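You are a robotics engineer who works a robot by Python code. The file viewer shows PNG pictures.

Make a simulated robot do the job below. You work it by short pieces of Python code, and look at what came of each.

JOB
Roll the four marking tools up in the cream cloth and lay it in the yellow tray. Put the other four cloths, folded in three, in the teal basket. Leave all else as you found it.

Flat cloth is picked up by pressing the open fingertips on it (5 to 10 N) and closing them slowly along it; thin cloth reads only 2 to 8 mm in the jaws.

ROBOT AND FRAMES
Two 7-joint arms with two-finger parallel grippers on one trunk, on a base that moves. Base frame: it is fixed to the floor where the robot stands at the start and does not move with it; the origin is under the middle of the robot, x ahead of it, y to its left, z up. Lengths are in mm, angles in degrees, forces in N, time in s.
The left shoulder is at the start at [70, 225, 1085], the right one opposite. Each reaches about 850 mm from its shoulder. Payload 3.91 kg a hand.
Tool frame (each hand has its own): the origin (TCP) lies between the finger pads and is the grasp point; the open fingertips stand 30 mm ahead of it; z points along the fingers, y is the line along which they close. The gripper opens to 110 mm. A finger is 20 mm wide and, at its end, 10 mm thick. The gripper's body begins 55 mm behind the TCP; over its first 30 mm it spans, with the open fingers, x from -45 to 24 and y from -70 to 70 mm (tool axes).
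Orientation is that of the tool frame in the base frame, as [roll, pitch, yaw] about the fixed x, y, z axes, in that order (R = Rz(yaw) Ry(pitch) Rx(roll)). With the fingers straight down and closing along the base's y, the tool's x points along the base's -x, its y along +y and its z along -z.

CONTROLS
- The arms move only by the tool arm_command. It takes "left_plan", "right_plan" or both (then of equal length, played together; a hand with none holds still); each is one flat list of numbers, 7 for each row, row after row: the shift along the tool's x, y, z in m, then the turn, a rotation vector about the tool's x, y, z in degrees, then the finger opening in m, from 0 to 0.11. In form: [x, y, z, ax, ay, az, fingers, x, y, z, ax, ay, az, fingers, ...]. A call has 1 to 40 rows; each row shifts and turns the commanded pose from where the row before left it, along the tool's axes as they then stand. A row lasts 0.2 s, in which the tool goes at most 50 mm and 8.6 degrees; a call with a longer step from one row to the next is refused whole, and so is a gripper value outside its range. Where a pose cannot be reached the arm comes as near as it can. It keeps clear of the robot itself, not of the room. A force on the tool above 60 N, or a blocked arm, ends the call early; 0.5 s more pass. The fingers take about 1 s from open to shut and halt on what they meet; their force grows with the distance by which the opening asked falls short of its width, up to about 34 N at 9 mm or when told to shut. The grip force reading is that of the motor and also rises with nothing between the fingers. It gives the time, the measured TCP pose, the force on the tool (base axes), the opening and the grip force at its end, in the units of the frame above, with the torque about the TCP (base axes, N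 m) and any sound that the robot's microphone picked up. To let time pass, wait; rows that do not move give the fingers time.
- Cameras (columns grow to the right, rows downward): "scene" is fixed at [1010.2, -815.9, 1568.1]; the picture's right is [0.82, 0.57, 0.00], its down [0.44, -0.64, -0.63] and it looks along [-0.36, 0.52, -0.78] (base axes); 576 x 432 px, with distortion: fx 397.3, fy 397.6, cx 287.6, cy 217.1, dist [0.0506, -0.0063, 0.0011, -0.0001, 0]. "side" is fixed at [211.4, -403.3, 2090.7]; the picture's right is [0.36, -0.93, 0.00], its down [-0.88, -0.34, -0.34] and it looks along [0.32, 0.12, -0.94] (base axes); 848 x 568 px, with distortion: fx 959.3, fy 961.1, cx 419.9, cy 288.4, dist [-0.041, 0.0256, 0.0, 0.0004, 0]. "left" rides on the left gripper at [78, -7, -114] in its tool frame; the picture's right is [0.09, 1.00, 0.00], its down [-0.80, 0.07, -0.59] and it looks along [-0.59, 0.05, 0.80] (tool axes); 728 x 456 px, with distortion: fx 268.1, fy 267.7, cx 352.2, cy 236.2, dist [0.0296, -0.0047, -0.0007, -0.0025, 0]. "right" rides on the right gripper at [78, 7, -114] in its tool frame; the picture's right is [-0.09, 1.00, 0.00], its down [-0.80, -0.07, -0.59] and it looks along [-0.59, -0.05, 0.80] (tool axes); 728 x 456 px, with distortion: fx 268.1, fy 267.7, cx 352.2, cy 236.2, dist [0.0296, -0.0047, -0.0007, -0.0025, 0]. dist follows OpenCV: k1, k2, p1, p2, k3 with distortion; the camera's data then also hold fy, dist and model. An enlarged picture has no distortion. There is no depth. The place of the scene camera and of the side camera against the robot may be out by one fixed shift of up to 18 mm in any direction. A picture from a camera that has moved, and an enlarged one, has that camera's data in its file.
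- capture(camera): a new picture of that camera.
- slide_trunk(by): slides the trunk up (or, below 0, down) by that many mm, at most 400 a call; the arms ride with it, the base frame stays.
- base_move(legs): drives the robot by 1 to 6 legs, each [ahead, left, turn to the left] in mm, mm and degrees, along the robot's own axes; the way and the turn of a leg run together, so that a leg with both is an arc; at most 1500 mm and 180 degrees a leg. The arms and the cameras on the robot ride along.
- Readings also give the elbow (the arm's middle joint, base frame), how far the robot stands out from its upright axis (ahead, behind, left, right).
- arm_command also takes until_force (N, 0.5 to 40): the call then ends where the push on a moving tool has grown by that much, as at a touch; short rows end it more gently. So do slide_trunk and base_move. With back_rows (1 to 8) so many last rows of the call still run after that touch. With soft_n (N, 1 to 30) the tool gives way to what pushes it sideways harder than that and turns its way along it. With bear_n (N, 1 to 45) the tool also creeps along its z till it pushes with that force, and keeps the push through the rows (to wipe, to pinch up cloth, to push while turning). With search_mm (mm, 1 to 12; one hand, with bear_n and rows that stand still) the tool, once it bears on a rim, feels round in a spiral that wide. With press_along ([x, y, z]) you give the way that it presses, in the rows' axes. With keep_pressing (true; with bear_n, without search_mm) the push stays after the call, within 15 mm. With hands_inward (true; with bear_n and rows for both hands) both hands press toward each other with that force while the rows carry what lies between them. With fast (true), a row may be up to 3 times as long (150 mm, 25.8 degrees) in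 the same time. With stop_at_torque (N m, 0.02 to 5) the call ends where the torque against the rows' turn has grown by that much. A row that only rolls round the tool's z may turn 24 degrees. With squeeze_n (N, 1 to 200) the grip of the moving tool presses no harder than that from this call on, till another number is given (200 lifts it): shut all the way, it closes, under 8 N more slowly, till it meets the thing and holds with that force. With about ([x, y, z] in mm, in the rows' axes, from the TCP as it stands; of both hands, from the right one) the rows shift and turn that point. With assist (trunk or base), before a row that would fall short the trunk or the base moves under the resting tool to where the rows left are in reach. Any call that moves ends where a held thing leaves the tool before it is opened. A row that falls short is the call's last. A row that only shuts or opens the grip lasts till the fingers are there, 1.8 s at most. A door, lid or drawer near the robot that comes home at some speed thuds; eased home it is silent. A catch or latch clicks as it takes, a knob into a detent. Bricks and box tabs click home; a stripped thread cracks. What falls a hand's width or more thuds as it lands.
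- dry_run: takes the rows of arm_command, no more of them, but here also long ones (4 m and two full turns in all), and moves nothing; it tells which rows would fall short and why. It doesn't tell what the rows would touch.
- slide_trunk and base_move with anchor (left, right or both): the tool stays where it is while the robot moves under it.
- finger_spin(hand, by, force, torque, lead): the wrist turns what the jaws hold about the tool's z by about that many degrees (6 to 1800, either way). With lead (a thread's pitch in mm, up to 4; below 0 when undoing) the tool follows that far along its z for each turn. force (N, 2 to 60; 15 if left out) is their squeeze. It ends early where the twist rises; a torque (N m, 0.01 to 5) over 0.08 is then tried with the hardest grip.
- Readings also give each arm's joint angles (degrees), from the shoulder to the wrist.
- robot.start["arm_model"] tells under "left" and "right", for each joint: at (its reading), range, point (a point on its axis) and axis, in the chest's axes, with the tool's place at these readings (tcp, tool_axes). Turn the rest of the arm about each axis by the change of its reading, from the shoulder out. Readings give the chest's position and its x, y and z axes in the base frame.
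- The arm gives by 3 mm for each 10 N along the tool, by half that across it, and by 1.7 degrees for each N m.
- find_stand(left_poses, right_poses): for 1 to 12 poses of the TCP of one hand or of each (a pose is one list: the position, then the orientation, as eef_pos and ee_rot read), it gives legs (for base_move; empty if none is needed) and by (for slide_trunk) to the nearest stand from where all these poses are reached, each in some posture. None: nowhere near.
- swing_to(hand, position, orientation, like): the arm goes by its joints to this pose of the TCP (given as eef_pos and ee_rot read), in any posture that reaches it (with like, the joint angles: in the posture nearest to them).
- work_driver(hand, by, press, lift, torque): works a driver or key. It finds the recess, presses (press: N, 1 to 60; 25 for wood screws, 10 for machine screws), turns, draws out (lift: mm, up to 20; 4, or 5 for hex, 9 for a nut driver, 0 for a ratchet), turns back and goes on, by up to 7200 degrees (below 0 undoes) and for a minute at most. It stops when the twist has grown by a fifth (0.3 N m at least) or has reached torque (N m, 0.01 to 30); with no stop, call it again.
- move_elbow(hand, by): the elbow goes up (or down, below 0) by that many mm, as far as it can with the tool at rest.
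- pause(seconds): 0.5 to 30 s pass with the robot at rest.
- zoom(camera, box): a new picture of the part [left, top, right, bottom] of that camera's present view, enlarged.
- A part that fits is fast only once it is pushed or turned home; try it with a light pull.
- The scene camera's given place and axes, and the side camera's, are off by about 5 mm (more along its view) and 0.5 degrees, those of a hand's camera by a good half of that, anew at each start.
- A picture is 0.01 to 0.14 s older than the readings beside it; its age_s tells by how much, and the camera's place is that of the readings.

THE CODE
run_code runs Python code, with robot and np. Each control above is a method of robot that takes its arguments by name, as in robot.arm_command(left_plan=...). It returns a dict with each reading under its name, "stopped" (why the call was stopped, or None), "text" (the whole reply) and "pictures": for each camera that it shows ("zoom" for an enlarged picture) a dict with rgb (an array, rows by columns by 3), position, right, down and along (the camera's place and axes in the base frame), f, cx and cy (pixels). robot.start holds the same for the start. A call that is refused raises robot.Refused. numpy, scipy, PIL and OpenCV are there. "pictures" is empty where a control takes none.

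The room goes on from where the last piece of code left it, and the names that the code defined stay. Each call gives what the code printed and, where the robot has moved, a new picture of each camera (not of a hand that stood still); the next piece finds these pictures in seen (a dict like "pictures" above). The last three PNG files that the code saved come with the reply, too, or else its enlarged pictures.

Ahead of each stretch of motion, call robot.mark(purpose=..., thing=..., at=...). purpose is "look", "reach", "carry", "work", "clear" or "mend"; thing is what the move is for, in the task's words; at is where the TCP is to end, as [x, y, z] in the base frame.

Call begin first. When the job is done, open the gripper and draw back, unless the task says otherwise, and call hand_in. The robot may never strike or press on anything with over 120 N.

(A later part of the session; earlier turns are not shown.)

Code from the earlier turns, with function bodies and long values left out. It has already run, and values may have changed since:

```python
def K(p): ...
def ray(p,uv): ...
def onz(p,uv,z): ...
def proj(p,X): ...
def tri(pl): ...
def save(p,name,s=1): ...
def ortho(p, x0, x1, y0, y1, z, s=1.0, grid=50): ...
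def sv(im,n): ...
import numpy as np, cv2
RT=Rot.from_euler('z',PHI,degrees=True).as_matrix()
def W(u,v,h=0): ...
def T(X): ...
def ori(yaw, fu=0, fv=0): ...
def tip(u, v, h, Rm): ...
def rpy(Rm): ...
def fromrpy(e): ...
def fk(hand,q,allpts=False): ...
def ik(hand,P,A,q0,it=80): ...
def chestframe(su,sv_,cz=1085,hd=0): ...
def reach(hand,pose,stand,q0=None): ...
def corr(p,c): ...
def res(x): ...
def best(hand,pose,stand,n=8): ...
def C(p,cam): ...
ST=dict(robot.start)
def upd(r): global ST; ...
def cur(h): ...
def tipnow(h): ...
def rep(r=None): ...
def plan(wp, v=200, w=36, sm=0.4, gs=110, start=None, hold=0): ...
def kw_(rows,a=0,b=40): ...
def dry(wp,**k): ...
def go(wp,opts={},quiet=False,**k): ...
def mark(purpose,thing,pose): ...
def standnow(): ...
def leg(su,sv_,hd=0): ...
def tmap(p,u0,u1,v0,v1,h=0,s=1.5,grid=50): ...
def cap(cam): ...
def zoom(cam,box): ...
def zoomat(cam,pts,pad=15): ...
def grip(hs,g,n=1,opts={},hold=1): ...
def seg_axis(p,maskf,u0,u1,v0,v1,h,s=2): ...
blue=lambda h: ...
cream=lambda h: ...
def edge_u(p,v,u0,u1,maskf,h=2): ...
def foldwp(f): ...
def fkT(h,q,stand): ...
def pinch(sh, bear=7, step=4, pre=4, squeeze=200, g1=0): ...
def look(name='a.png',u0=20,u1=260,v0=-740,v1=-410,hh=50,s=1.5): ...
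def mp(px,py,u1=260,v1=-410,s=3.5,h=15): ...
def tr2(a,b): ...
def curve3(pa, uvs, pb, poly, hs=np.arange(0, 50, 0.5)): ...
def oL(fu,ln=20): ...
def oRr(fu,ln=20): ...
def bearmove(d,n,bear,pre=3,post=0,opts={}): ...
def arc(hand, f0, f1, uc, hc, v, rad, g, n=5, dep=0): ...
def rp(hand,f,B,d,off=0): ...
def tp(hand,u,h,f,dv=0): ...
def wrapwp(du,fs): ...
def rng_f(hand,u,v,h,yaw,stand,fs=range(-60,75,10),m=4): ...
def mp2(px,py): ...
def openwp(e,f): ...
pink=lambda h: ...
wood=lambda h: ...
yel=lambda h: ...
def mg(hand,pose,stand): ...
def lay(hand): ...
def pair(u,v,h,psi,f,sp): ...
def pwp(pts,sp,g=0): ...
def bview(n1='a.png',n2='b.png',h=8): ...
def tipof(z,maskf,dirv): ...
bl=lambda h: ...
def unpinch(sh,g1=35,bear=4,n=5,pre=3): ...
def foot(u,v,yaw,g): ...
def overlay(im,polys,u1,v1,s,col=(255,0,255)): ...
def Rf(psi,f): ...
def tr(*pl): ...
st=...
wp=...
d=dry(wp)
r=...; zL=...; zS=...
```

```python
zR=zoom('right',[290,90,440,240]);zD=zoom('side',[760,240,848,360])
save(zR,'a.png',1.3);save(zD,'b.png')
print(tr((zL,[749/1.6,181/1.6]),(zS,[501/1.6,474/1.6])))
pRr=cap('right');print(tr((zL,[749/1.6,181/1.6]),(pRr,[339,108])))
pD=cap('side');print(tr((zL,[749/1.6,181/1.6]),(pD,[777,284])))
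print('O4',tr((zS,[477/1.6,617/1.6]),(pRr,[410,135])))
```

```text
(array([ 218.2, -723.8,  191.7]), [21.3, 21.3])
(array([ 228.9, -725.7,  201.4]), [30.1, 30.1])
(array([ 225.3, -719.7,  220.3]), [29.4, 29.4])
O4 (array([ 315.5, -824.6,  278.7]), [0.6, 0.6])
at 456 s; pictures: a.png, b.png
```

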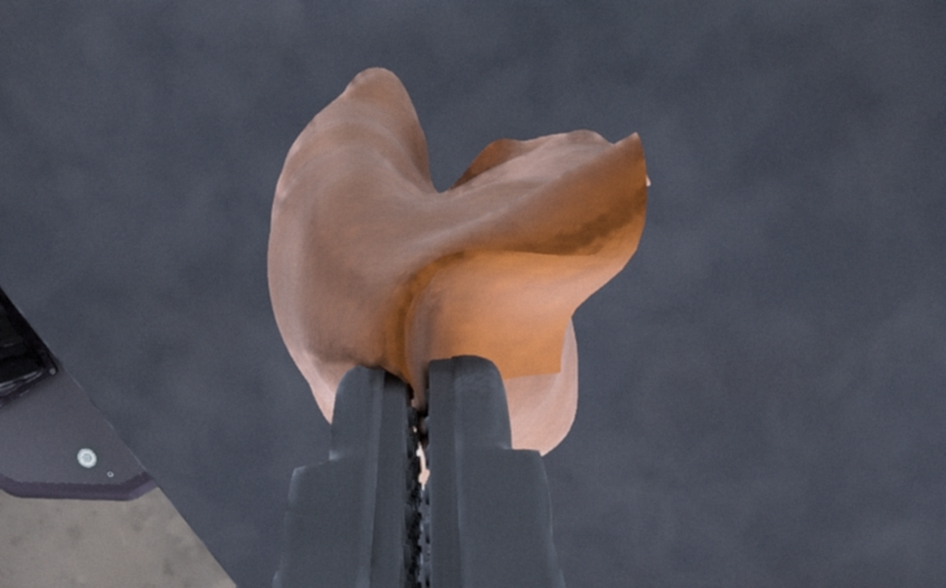

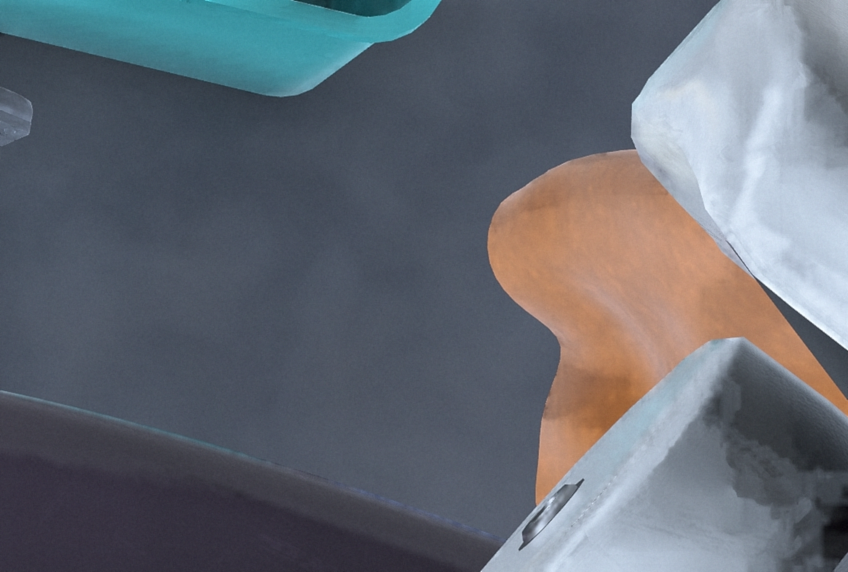

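```python
print('O3',tr((zL,[749/1.6,181/1.6]),(zS,[388/1.6,511/1.6])))
print('ridge end',tr((zS,[501/1.6,474/1.6]),(zR,[378/1.3,68/1.3])),tr((zS,[501/1.6,474/1.6]),(zD,[492,215])))
print('ridge end in left',proj(zL,[W(*tr((zS,[501/1.6,474/1.6]),(zR,[378/1.3,68/1.3]))[0])])*1.6)
z2=zoom('scene',[120,280,215,370]);save(z2,'a.png',1.6)
z3=zoom('left',[335,0,455,75]);save(z3,'b.png',1.4)
```

```text
O3 (array([ 186.1, -779.4,  177.1]), [0.6, 0.6])
ridge end (array([ 259.9, -739. ,  233.4]), [1.5, 1.5]) (array([ 253.6, -735.1,  218.8]), [0.8, 0.8])
ridge end in left [[493.7 -58.9]]
at 456 s; pictures: a.png, b.png
```

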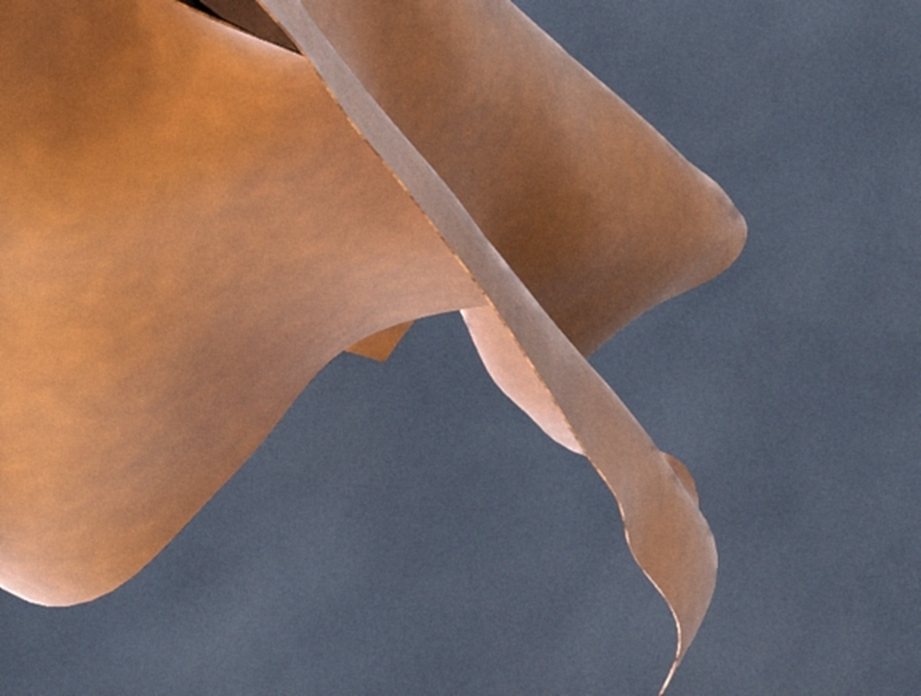

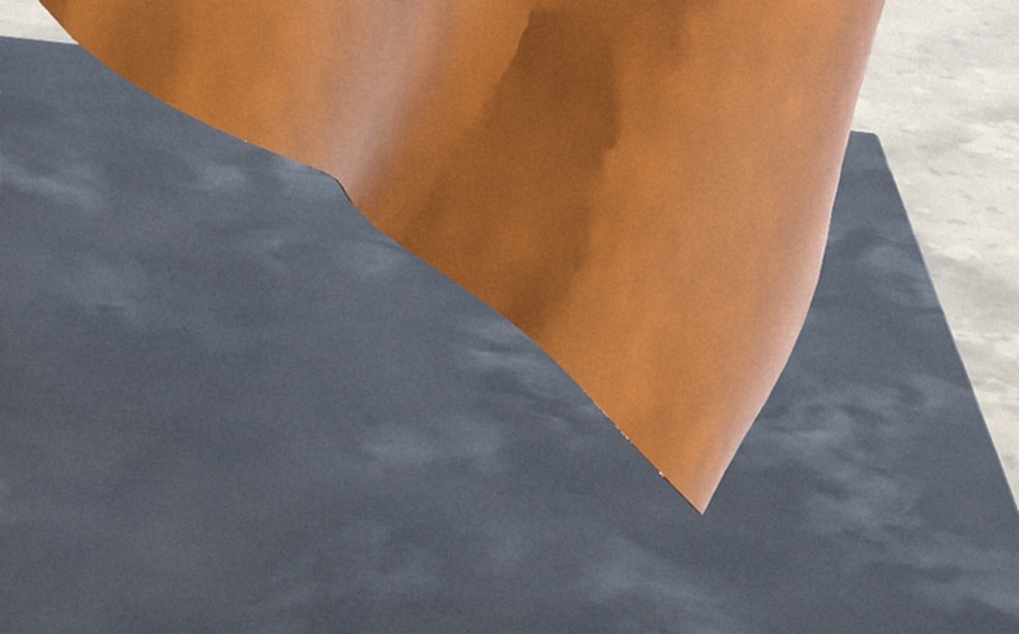

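```python
A=tr((zS,[225/1.6,343/1.6]),(zR,[560/1.3,372/1.3]));B=tr((zS,[322/1.6,308/1.6]),(zR,[639/1.3,135/1.3]));Cc=tr((zS,[477/1.6,617/1.6]),(zR,[650/1.3,182/1.3]))
print(A,B,Cc)
z4=zoom('scene',[70,200,215,370]);save(z4,'a.png',1.9)
save(zoom('scene',[70,205,145,285]),'b.png',1.6)
print(np.linalg.norm(A[0]-B[0]),np.linalg.norm(B[0]-Cc[0]))
```

```text
(array([ 253.1, -827.7,  490.7]), [0.2, 0.2]) (array([ 280.6, -803.8,  500.7]), [0.4, 0.4]) (array([ 314.9, -825.5,  278.2]), [0.5, 0.5])
37.815416020335675 226.15401632263024
at 456 s; pictures: a.png, b.png
```

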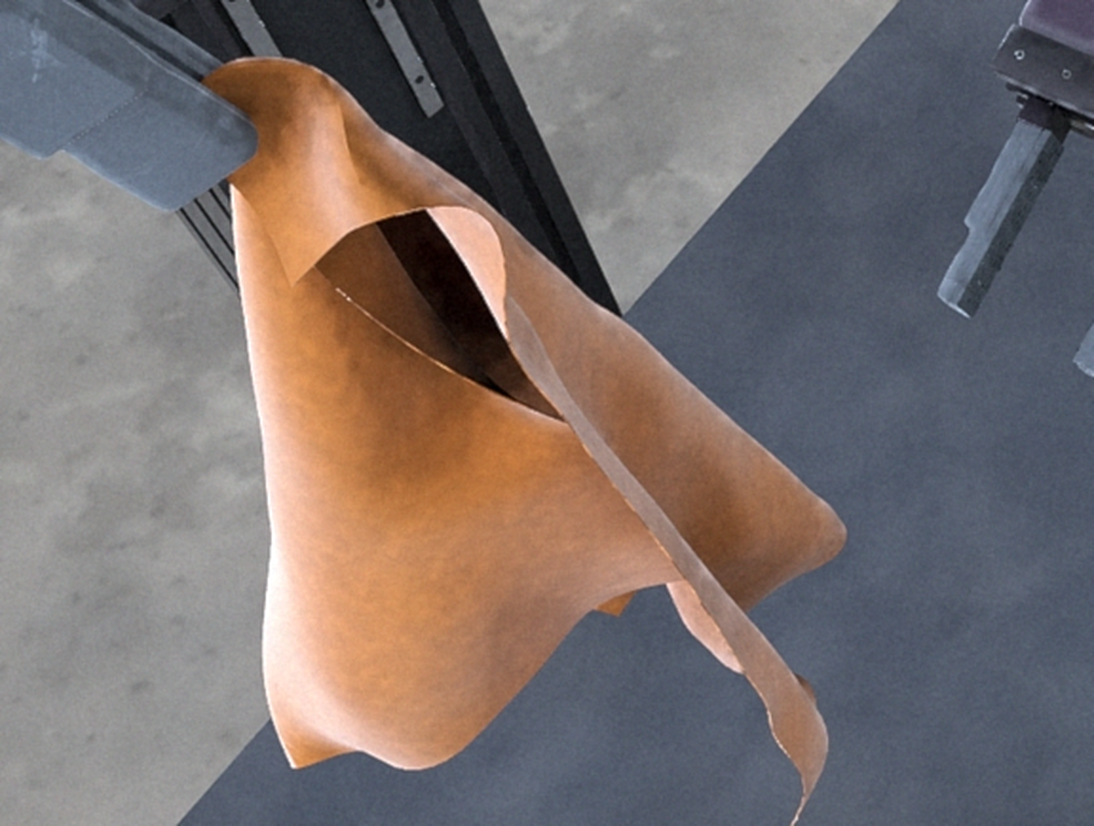

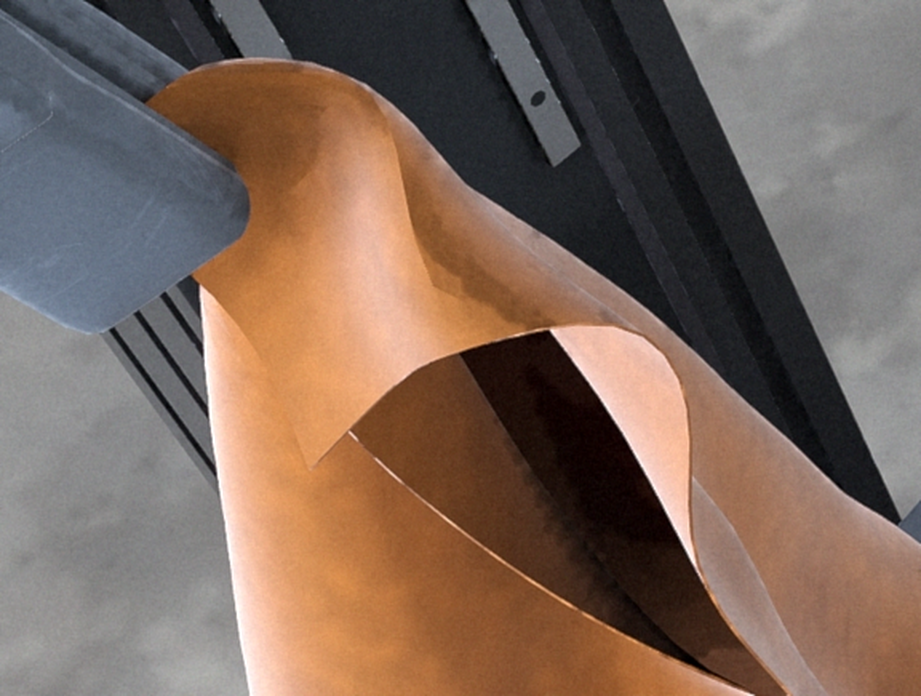

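```python
RL=Rf(104,70);zt=RL[:,2]@RT
G=np.array([192,-779,203.]);tg=G+22*zt;pre=G-32*zt;print(zt,tg,pre)
wp={'left':[(tip(*pre,RL),62)]}
d=dry({'left':[(tip(*pre,RL),62),(tip(*tg,RL),62)]})
if 'every row' in d['text']:
    mark('reach','orange cloth (bottom corner)',tip(*tg,RL))
    r=go(wp,v=170)
    zL2=zoom('left',[250,60,470,260]);save(zL2,'a.png',1.5)
    print(proj(zL2,[W(186,-779,177),W(*G)])*1.5)
```

```text
[ 0.2 -0.9 -0.3] [ 197.  -799.1  195.5] [ 184.7 -749.8  213.9]
dry 8 rows: every row is in reach
  | left joints allow a turn about the tool's z of: [50.0, -360.0]
L tip [ 184.9 -749.3  214.2] z [0.22, -0.91, -0.35] F [ 0.8  1.7 -0.3] gap 62.6 g 0.0 q [55, 36, -118, 111, 22, -11, -132]
R tip [ 229.2 -821.2  505.6] z [0.16, 0.27, -0.95] F [-0.1  0.2  0.4] gap 1.7 g 20.3 q [152, 62, -123, 126, -73, 36, -89]
[[526.8 485.7]
 [510.4 396.2]]
at 458 s; pictures: scene, left, side, a.png
```

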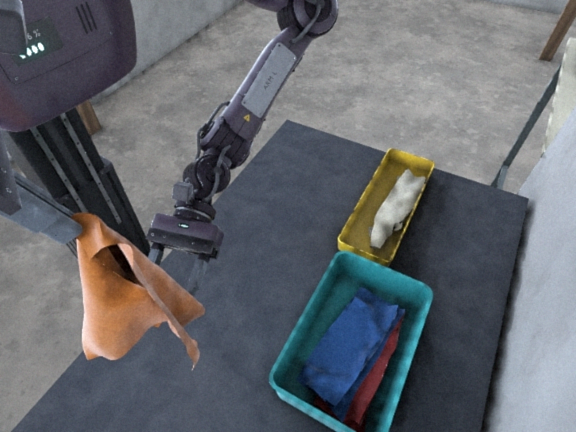

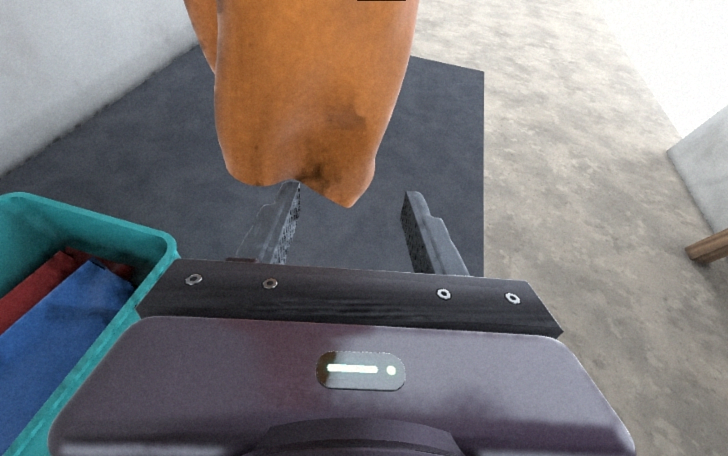

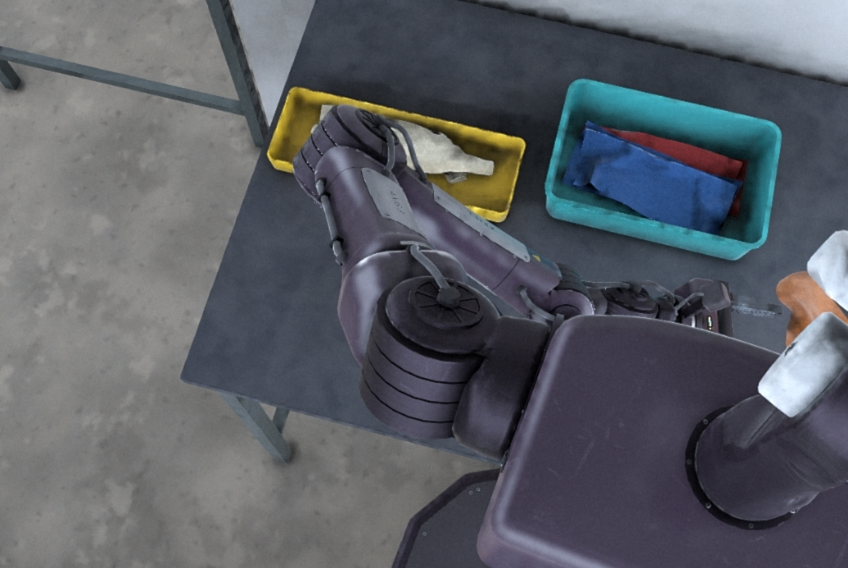

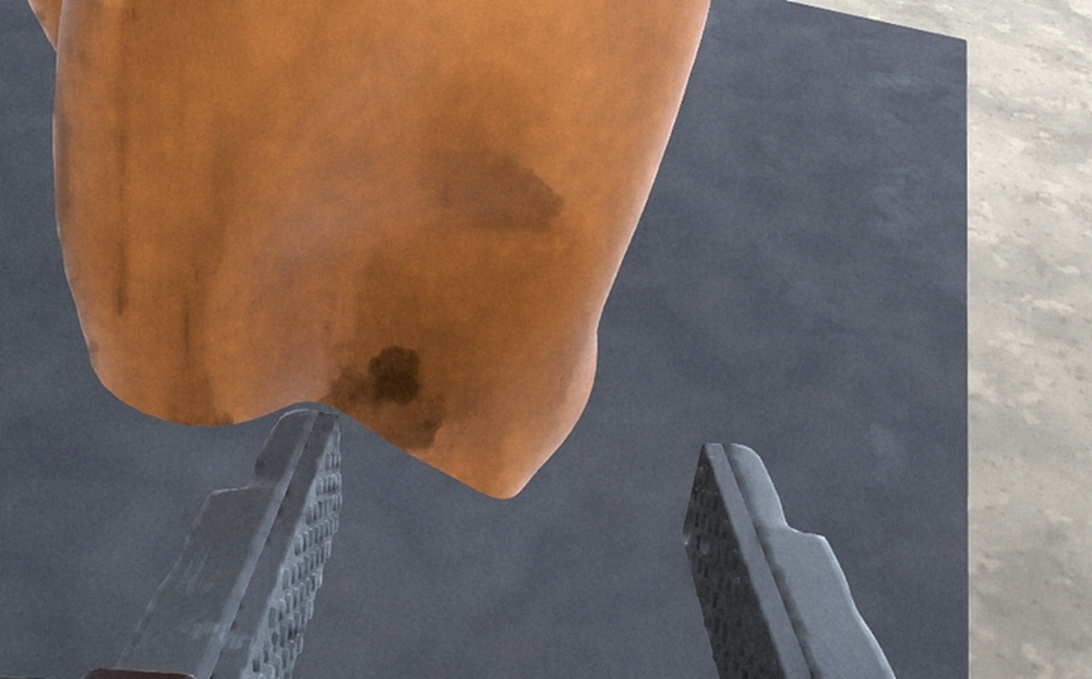

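```python
X=tr((zL,[749/1.6,181/1.6]),(zS,[388/1.6,511/1.6]),(zL2,[505/1.5,498/1.5]));print(X)
G=X[0]+np.array([8,2,23.]);tg=G+24*zt;print(tg)
r=go({'left':[(tip(*tg,RL),62)]},v=90,quiet=True)
r=grip('left',0,n=6,hold=2);rep(r)
save(zoom('left',[250,60,470,260]),'a.png',1.5)
```

```text
(array([ 187.5, -777.4,  176.7]), [1.0, 2.8, 3.6])
[ 200.9 -797.3  191.5]
  | left joints allow a turn about the tool's z of: [60.0, -360.0]
L tip [ 200.5 -797.4  191.6] z [0.23, -0.91, -0.34] F [ 0.7  1.3 -0.1] gap 2.0 g 10.7 q [53, 26, -116, 100, 22, -11, -128]
R tip [ 228.8 -821.8  505.6] z [0.16, 0.27, -0.95] F [ 0.4 -0.1  0.5] gap 1.7 g 20.3 q [152, 62, -123, 126, -73, 36, -89]
at 473 s; pictures: scene, left, side, a.png
```

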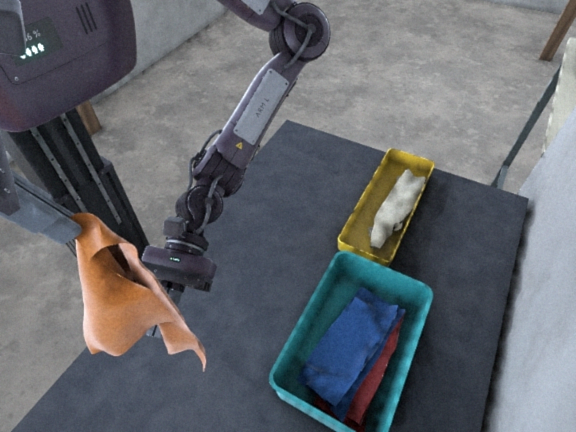

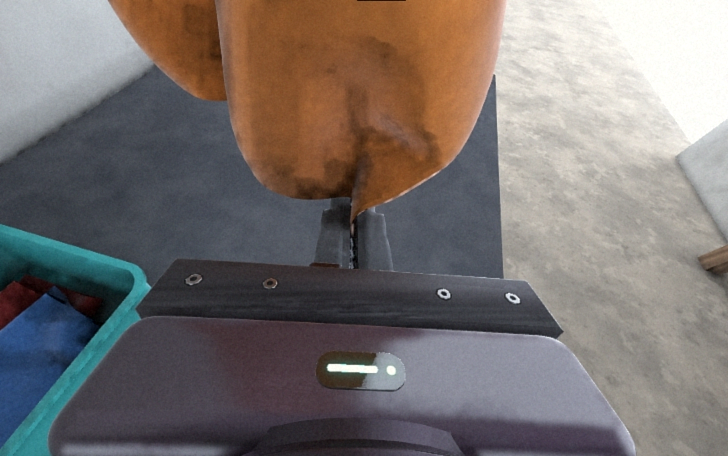

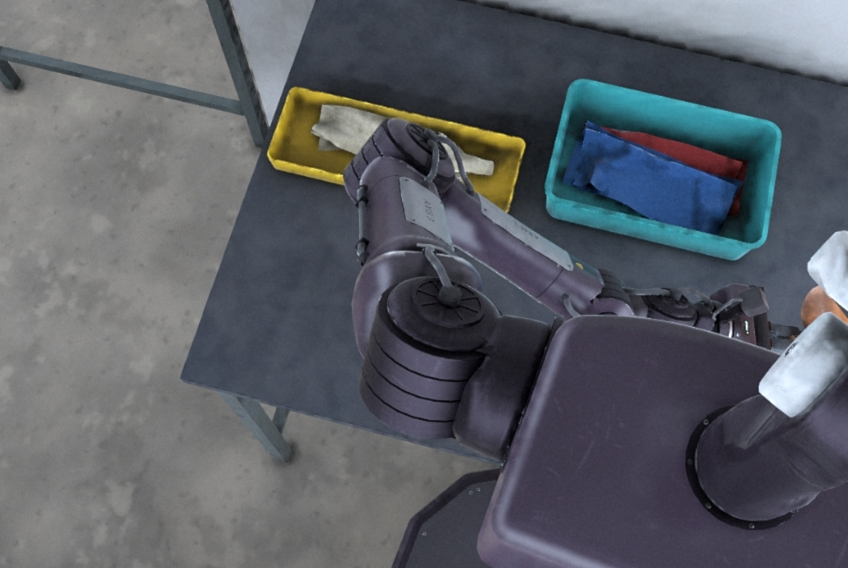

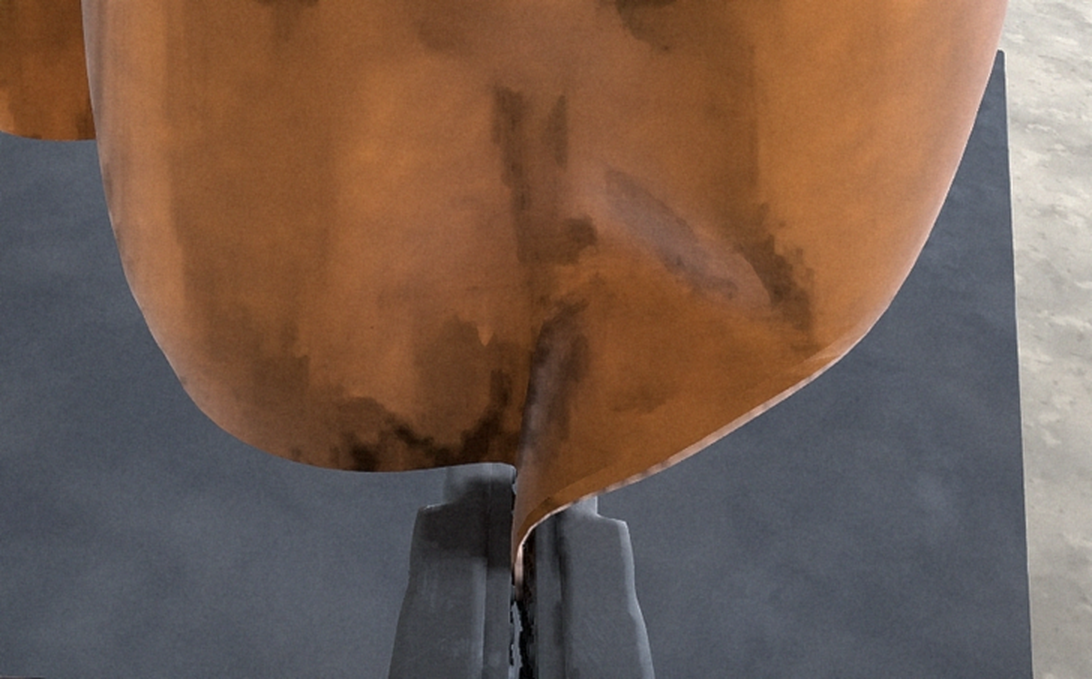

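```python
l0=tipnow('left');r0=tipnow('right');m0=(l0+r0)/2;d0=(r0-l0);D=np.linalg.norm(d0);d0/=D
m1=np.array([165,-650,240.]);d1=np.array([0,-1,0.]);L=[];R_=[]
om=np.arccos(d0@d1)
for s in(0.2,0.4,0.6,0.8,1.0):
    dd=(np.sin((1-s)*om)*d0+np.sin(s*om)*d1)/np.sin(om);m=m0+(m1-m0)*np.array([s,s,s**1.3]);Dd=D-6*np.sin(np.pi*s)
    L.append((tip(*(m-dd*Dd/2),Rf(104-14*s,70-58*s)),0));R_.append((tip(*(m+dd*Dd/2),Rf(240-6*s,18-16*s)),0))
wp={'left':L,'right':R_}
d=dry(wp,v=170)
if 'every row' in d['text']:
    mark('work','orange cloth (stretch the diagonal to unwrap it)',L[-1][0])
    r=go(wp,v=170)
    zS=zoomat('scene',[(100,-830,0),(250,-830,0),(100,-470,0),(250,-470,0),(150,-830,300),(150,-470,300)],10);save(zS,'a.png',1.7)
```

```text
dry 13 rows: every row is in reach
  | left joints allow a turn about the tool's z of: [80.0, -270.0]
  | right joints allow a turn about the tool's z of: [250.0, -100.0]
L tip [ 165.5 -491.1  239. ] z [-0.0, -0.21, -0.98] F [ 1.4  2.5 -0.8] gap 2.0 g 11.1 q [99, 54, -121, 137, -57, -12, -98]
R tip [ 165.4 -808.4  240.9] z [0.02, 0.03, -1.0] F [-0.7  0.7 -0.2] gap 1.7 g 20.1 q [105, 51, -124, 132, -65, -8, -74]
at 477 s; pictures: scene, right, left, side, a.png
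```

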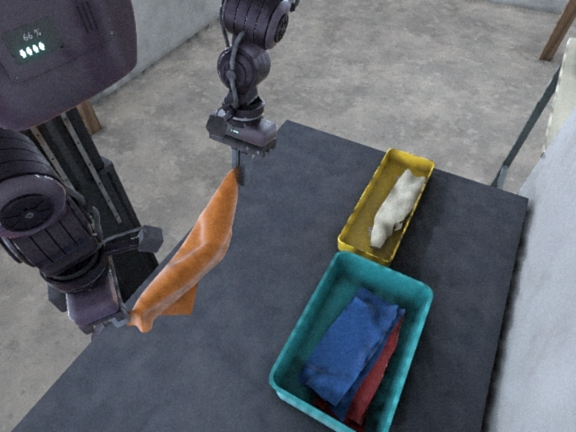

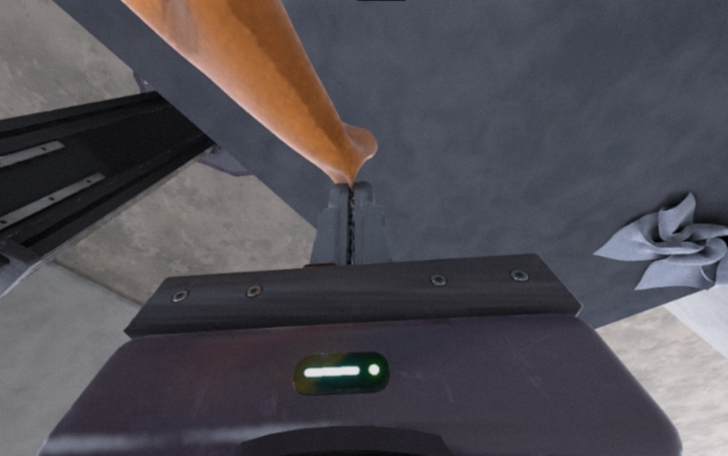

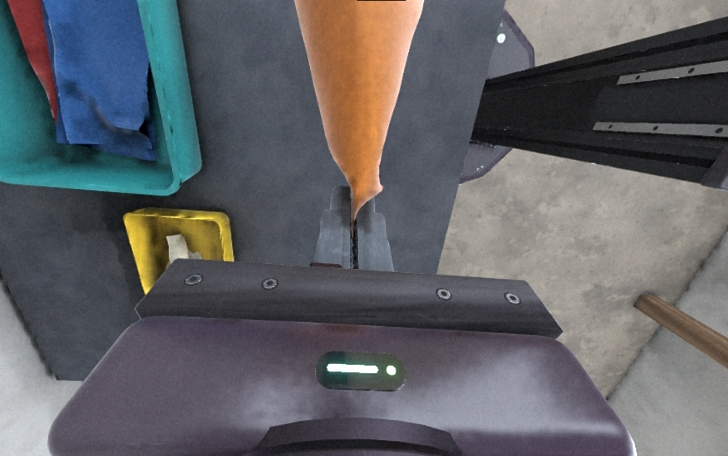

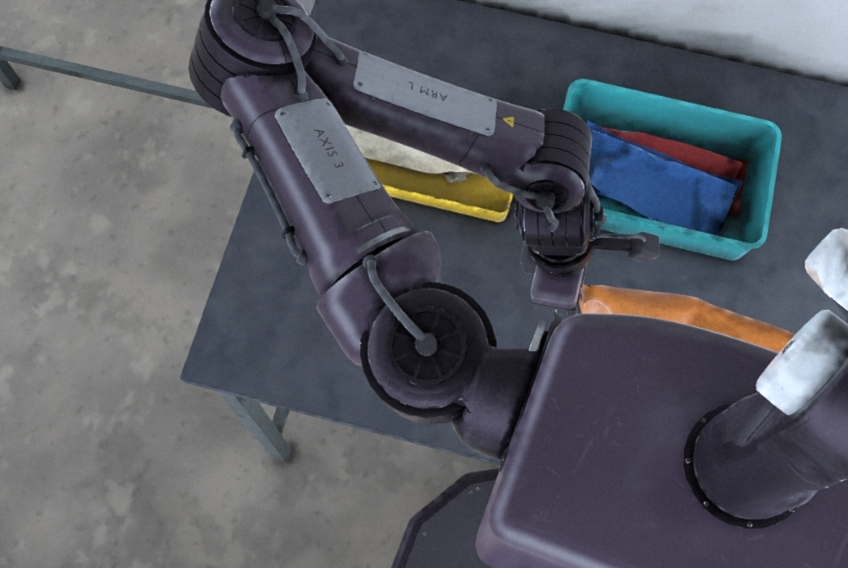

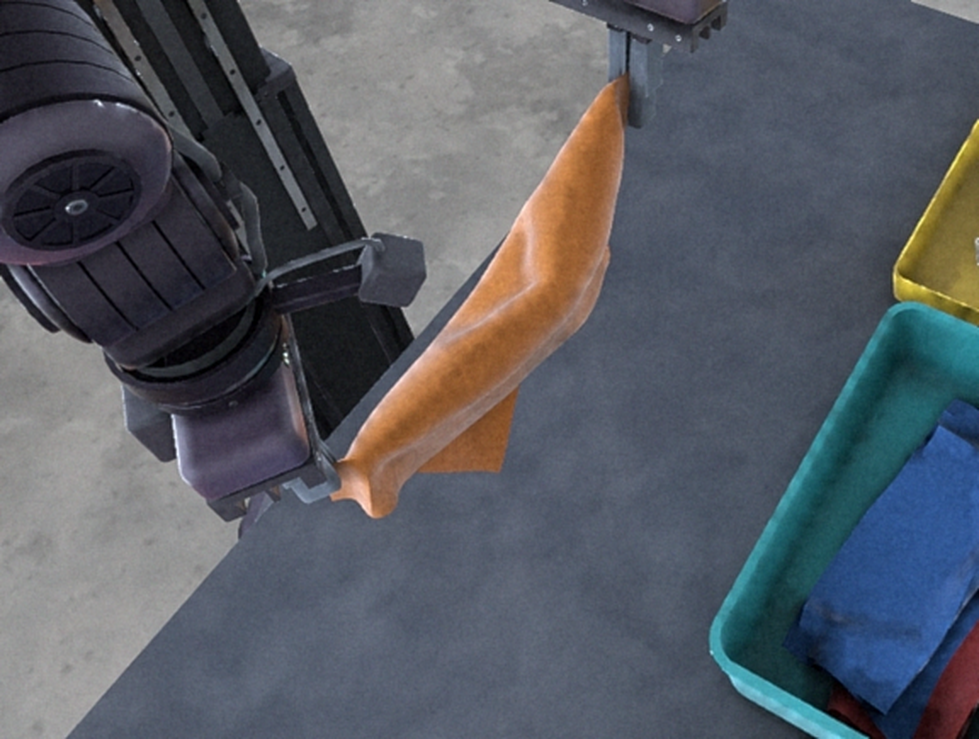

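```python
def onu(p,uv,u):
    r=ray(p,uv)[0]@RT;o=T(p['position']);return o+r*(u-o[0])/r[0]
for uv in[(500,471),(610,250),(585,320),(420,470)]:
    print(uv,[np.round(onu(zS,np.array(uv)/1.7,u)).tolist() for u in(120,145,170,195)])
z=zoom('scene',[125,160,255,335]);save(z,'a.png',2.2)
zl=zoom('left',[270,0,450,220]);zr=zoom('right',[100,0,400,200]);save(zl,'b.png');save(zr,'c.png')
```

```text
(500, 471) [[120.0, -674.0, -40.0], [145.0, -690.0, 14.0], [170.0, -706.0, 69.0], [195.0, -722.0, 123.0]]
(610, 250) [[120.0, -490.0, 51.0], [145.0, -518.0, 100.0], [170.0, -546.0, 148.0], [195.0, -574.0, 197.0]]
(585, 320) [[120.0, -538.0, 6.0], [145.0, -563.0, 58.0], [170.0, -588.0, 109.0], [195.0, -613.0, 161.0]]
(420, 470) [[120.0, -734.0, 72.0], [145.0, -746.0, 119.0], [170.0, -758.0, 166.0], [195.0, -770.0, 213.0]]
at 477 s; pictures: a.png, b.png, c.png
```

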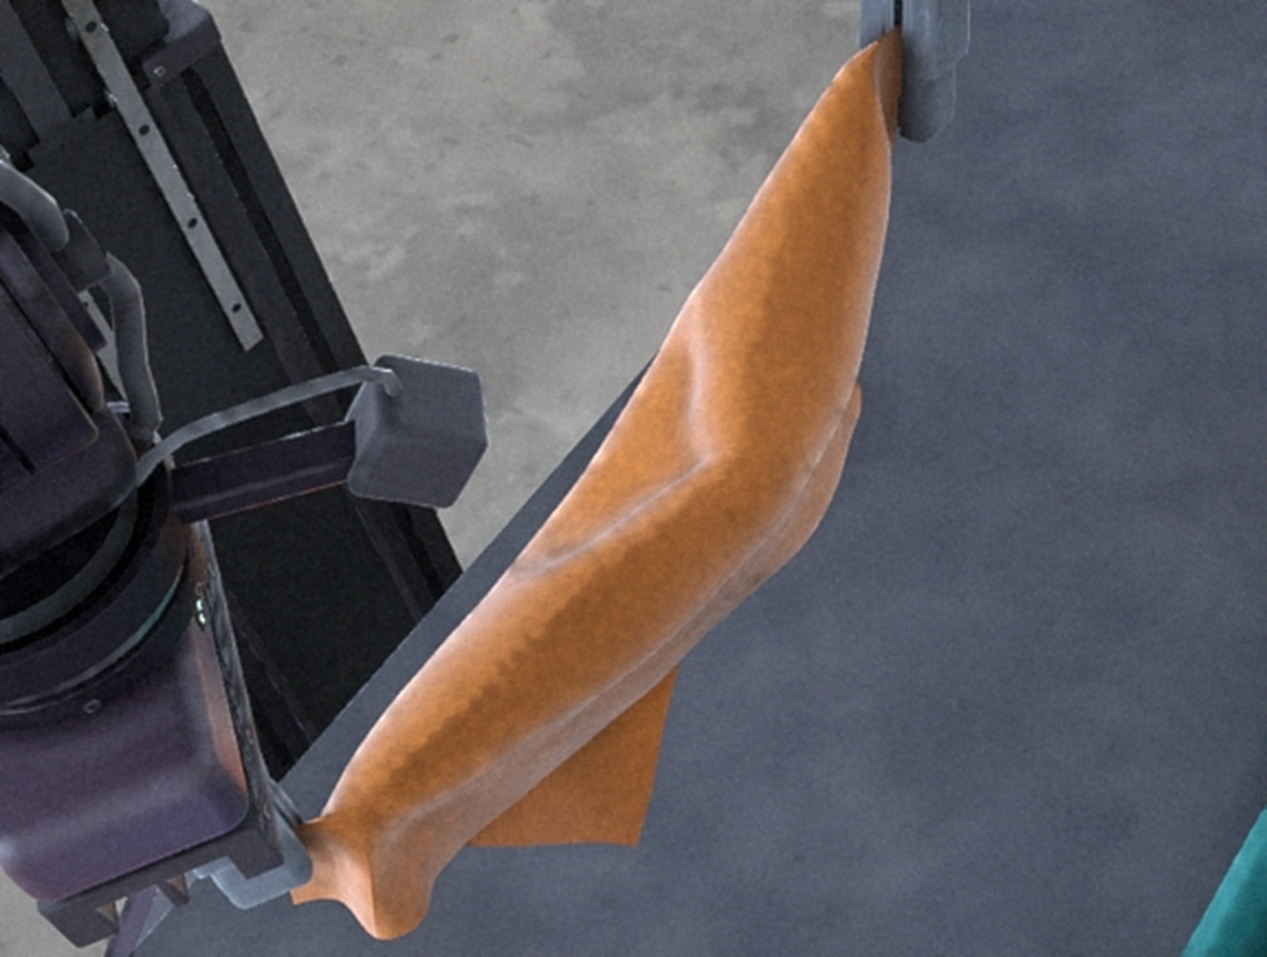

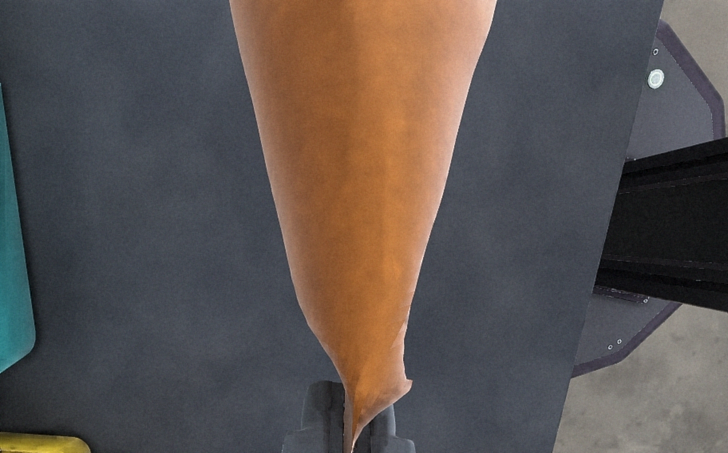

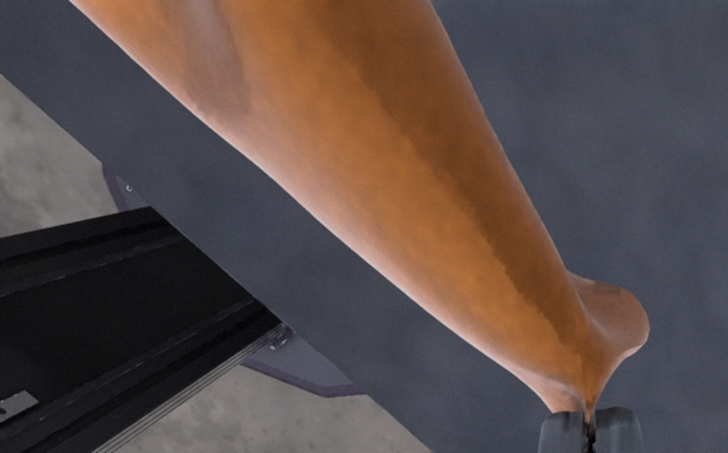

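```python
def tent(u,h,fl=12,dv=0,sp=None):
    a=(tip(u,-491+dv,h,Rf(90,fl)),0);b=(tip(u,-808+dv,h,Rf(234,1)),0)
    return (a+(sp,),b+(sp,)) if sp else (a,b)
def tw(pts):
    q=[tent(*p) for p in pts];return {'left':[x[0] for x in q],'right':[x[1] for x in q]}
wp=tw([(140,180,8),(152,160,8),(205,145,8,0,90)])
d=dry(wp,v=130)
if 'every row' in d['text']:
    mark('work','orange cloth (lay its wing out flat)',tip(305,-808,8,Rf(234,1)))
    r=go(wp,v=130)
    zS=zoomat('scene',[(100,-830,0),(250,-830,0),(100,-470,0),(250,-470,0),(200,-830,200),(200,-470,200)],10);save(zS,'a.png',1.7)
```

```text
dry 9 rows: every row is in reach
  | left joints allow a turn about the tool's z of: [70.0, -290.0]
  | right joints allow a turn about the tool's z of: [260.0, -90.0]
L tip [ 205.4 -492.   145.5] z [0.0, -0.14, -0.99] F [ 0.8  1.9 -0.2] gap 2.0 g 11.3 q [87, 44, -124, 119, -50, -17, -106]
R tip [ 204.7 -807.9  144.7] z [0.01, 0.01, -1.0] F [-1.9  0.2 -0.9] gap 1.7 g 20.2 q [89, 43, -124, 113, -57, -14, -85]
at 479 s; pictures: scene, right, left, side, a.png
```

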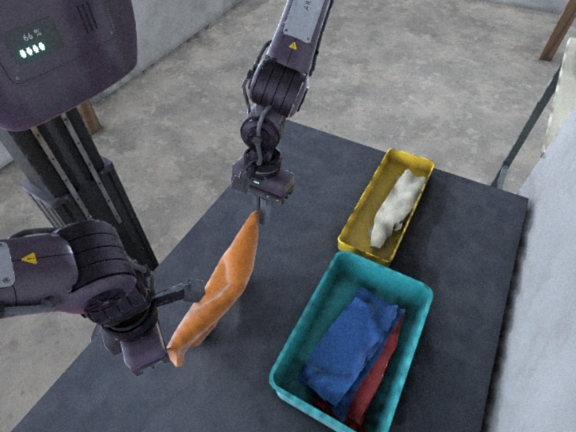

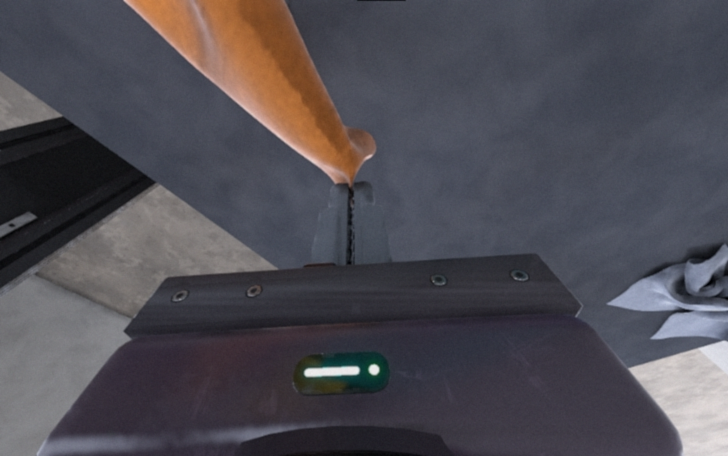

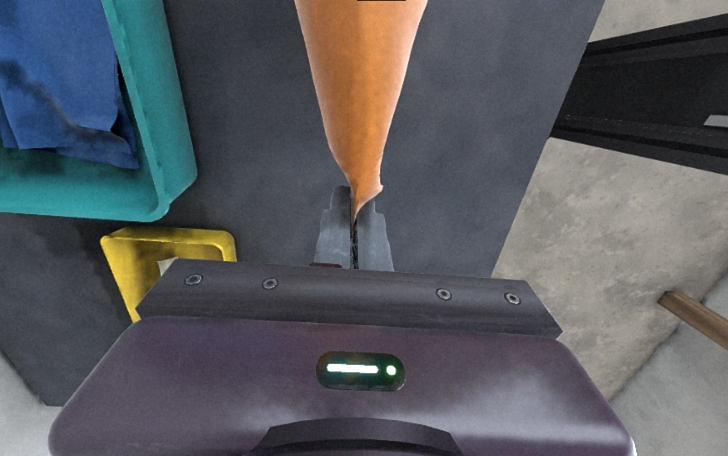

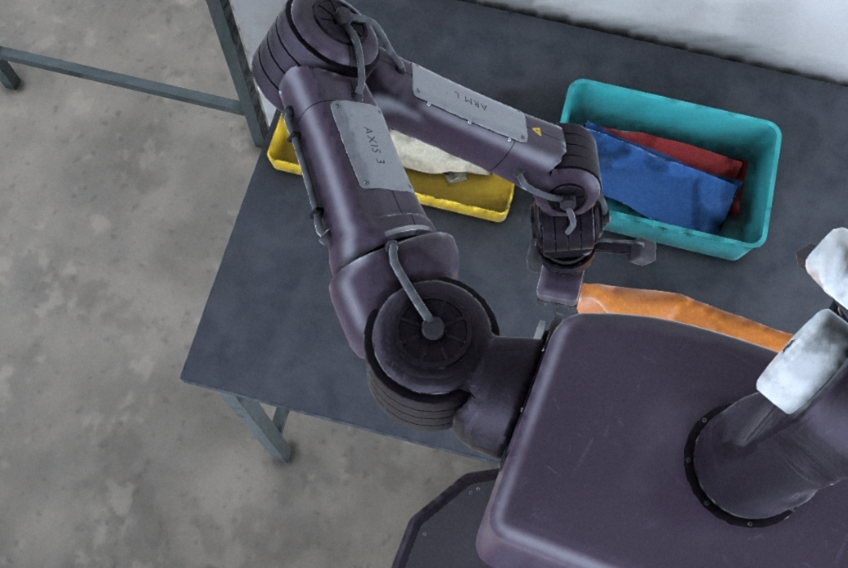

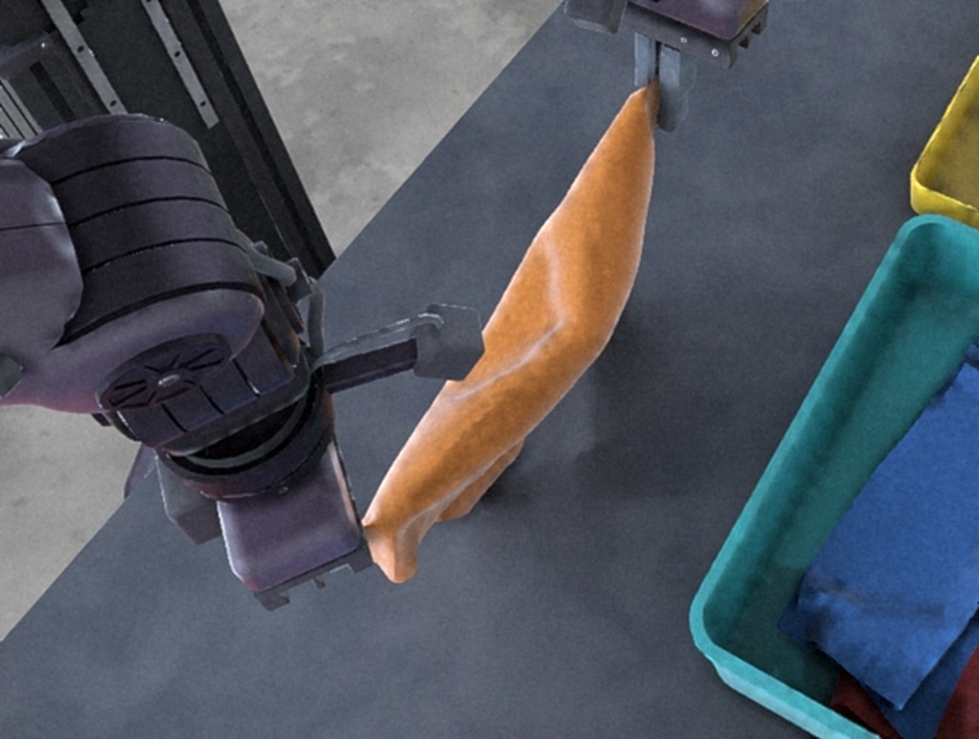

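```python
wp=tw([(250,122,8),(286,80,8),(303,42,8)])
wp['left'].append((tip(305,-493,30,Rf(90,8)),0));wp['right'].append((tip(309,-808,9,Rf(234,0)),0))
d=dry(wp,v=110)
if 'every row' in d['text']:
    r=go(wp,v=110)
    zS=zoomat('scene',[(90,-850,0),(350,-850,0),(90,-450,0),(350,-450,0)],10);save(zS,'a.png',1.7)
    sv(tmap(zS,80,380,-870,-430,2,2.4,50),'b.png')
```

```text
dry 11 rows: every row is in reach
  | left joints allow a turn about the tool's z of: [60.0, -360.0]
  | right joints allow a turn about the tool's z of: [360.0, -90.0]
L tip [ 305.5 -492.5   30.2] z [0.0, -0.14, -0.99] F [2.3 1.6 0.7] gap 2.0 g 12.5 q [73, 31, -123, 83, -40, -6, -122]
R tip [ 309.2 -807.6    9. ] z [-0.0, 0.0, -1.0] F [-0.7 -0.2  0.2] gap 1.7 g 20.6 q [71, 22, -122, 68, -47, -3, -100]
at 483 s; pictures: scene, right, left, side, a.png, b.png
```

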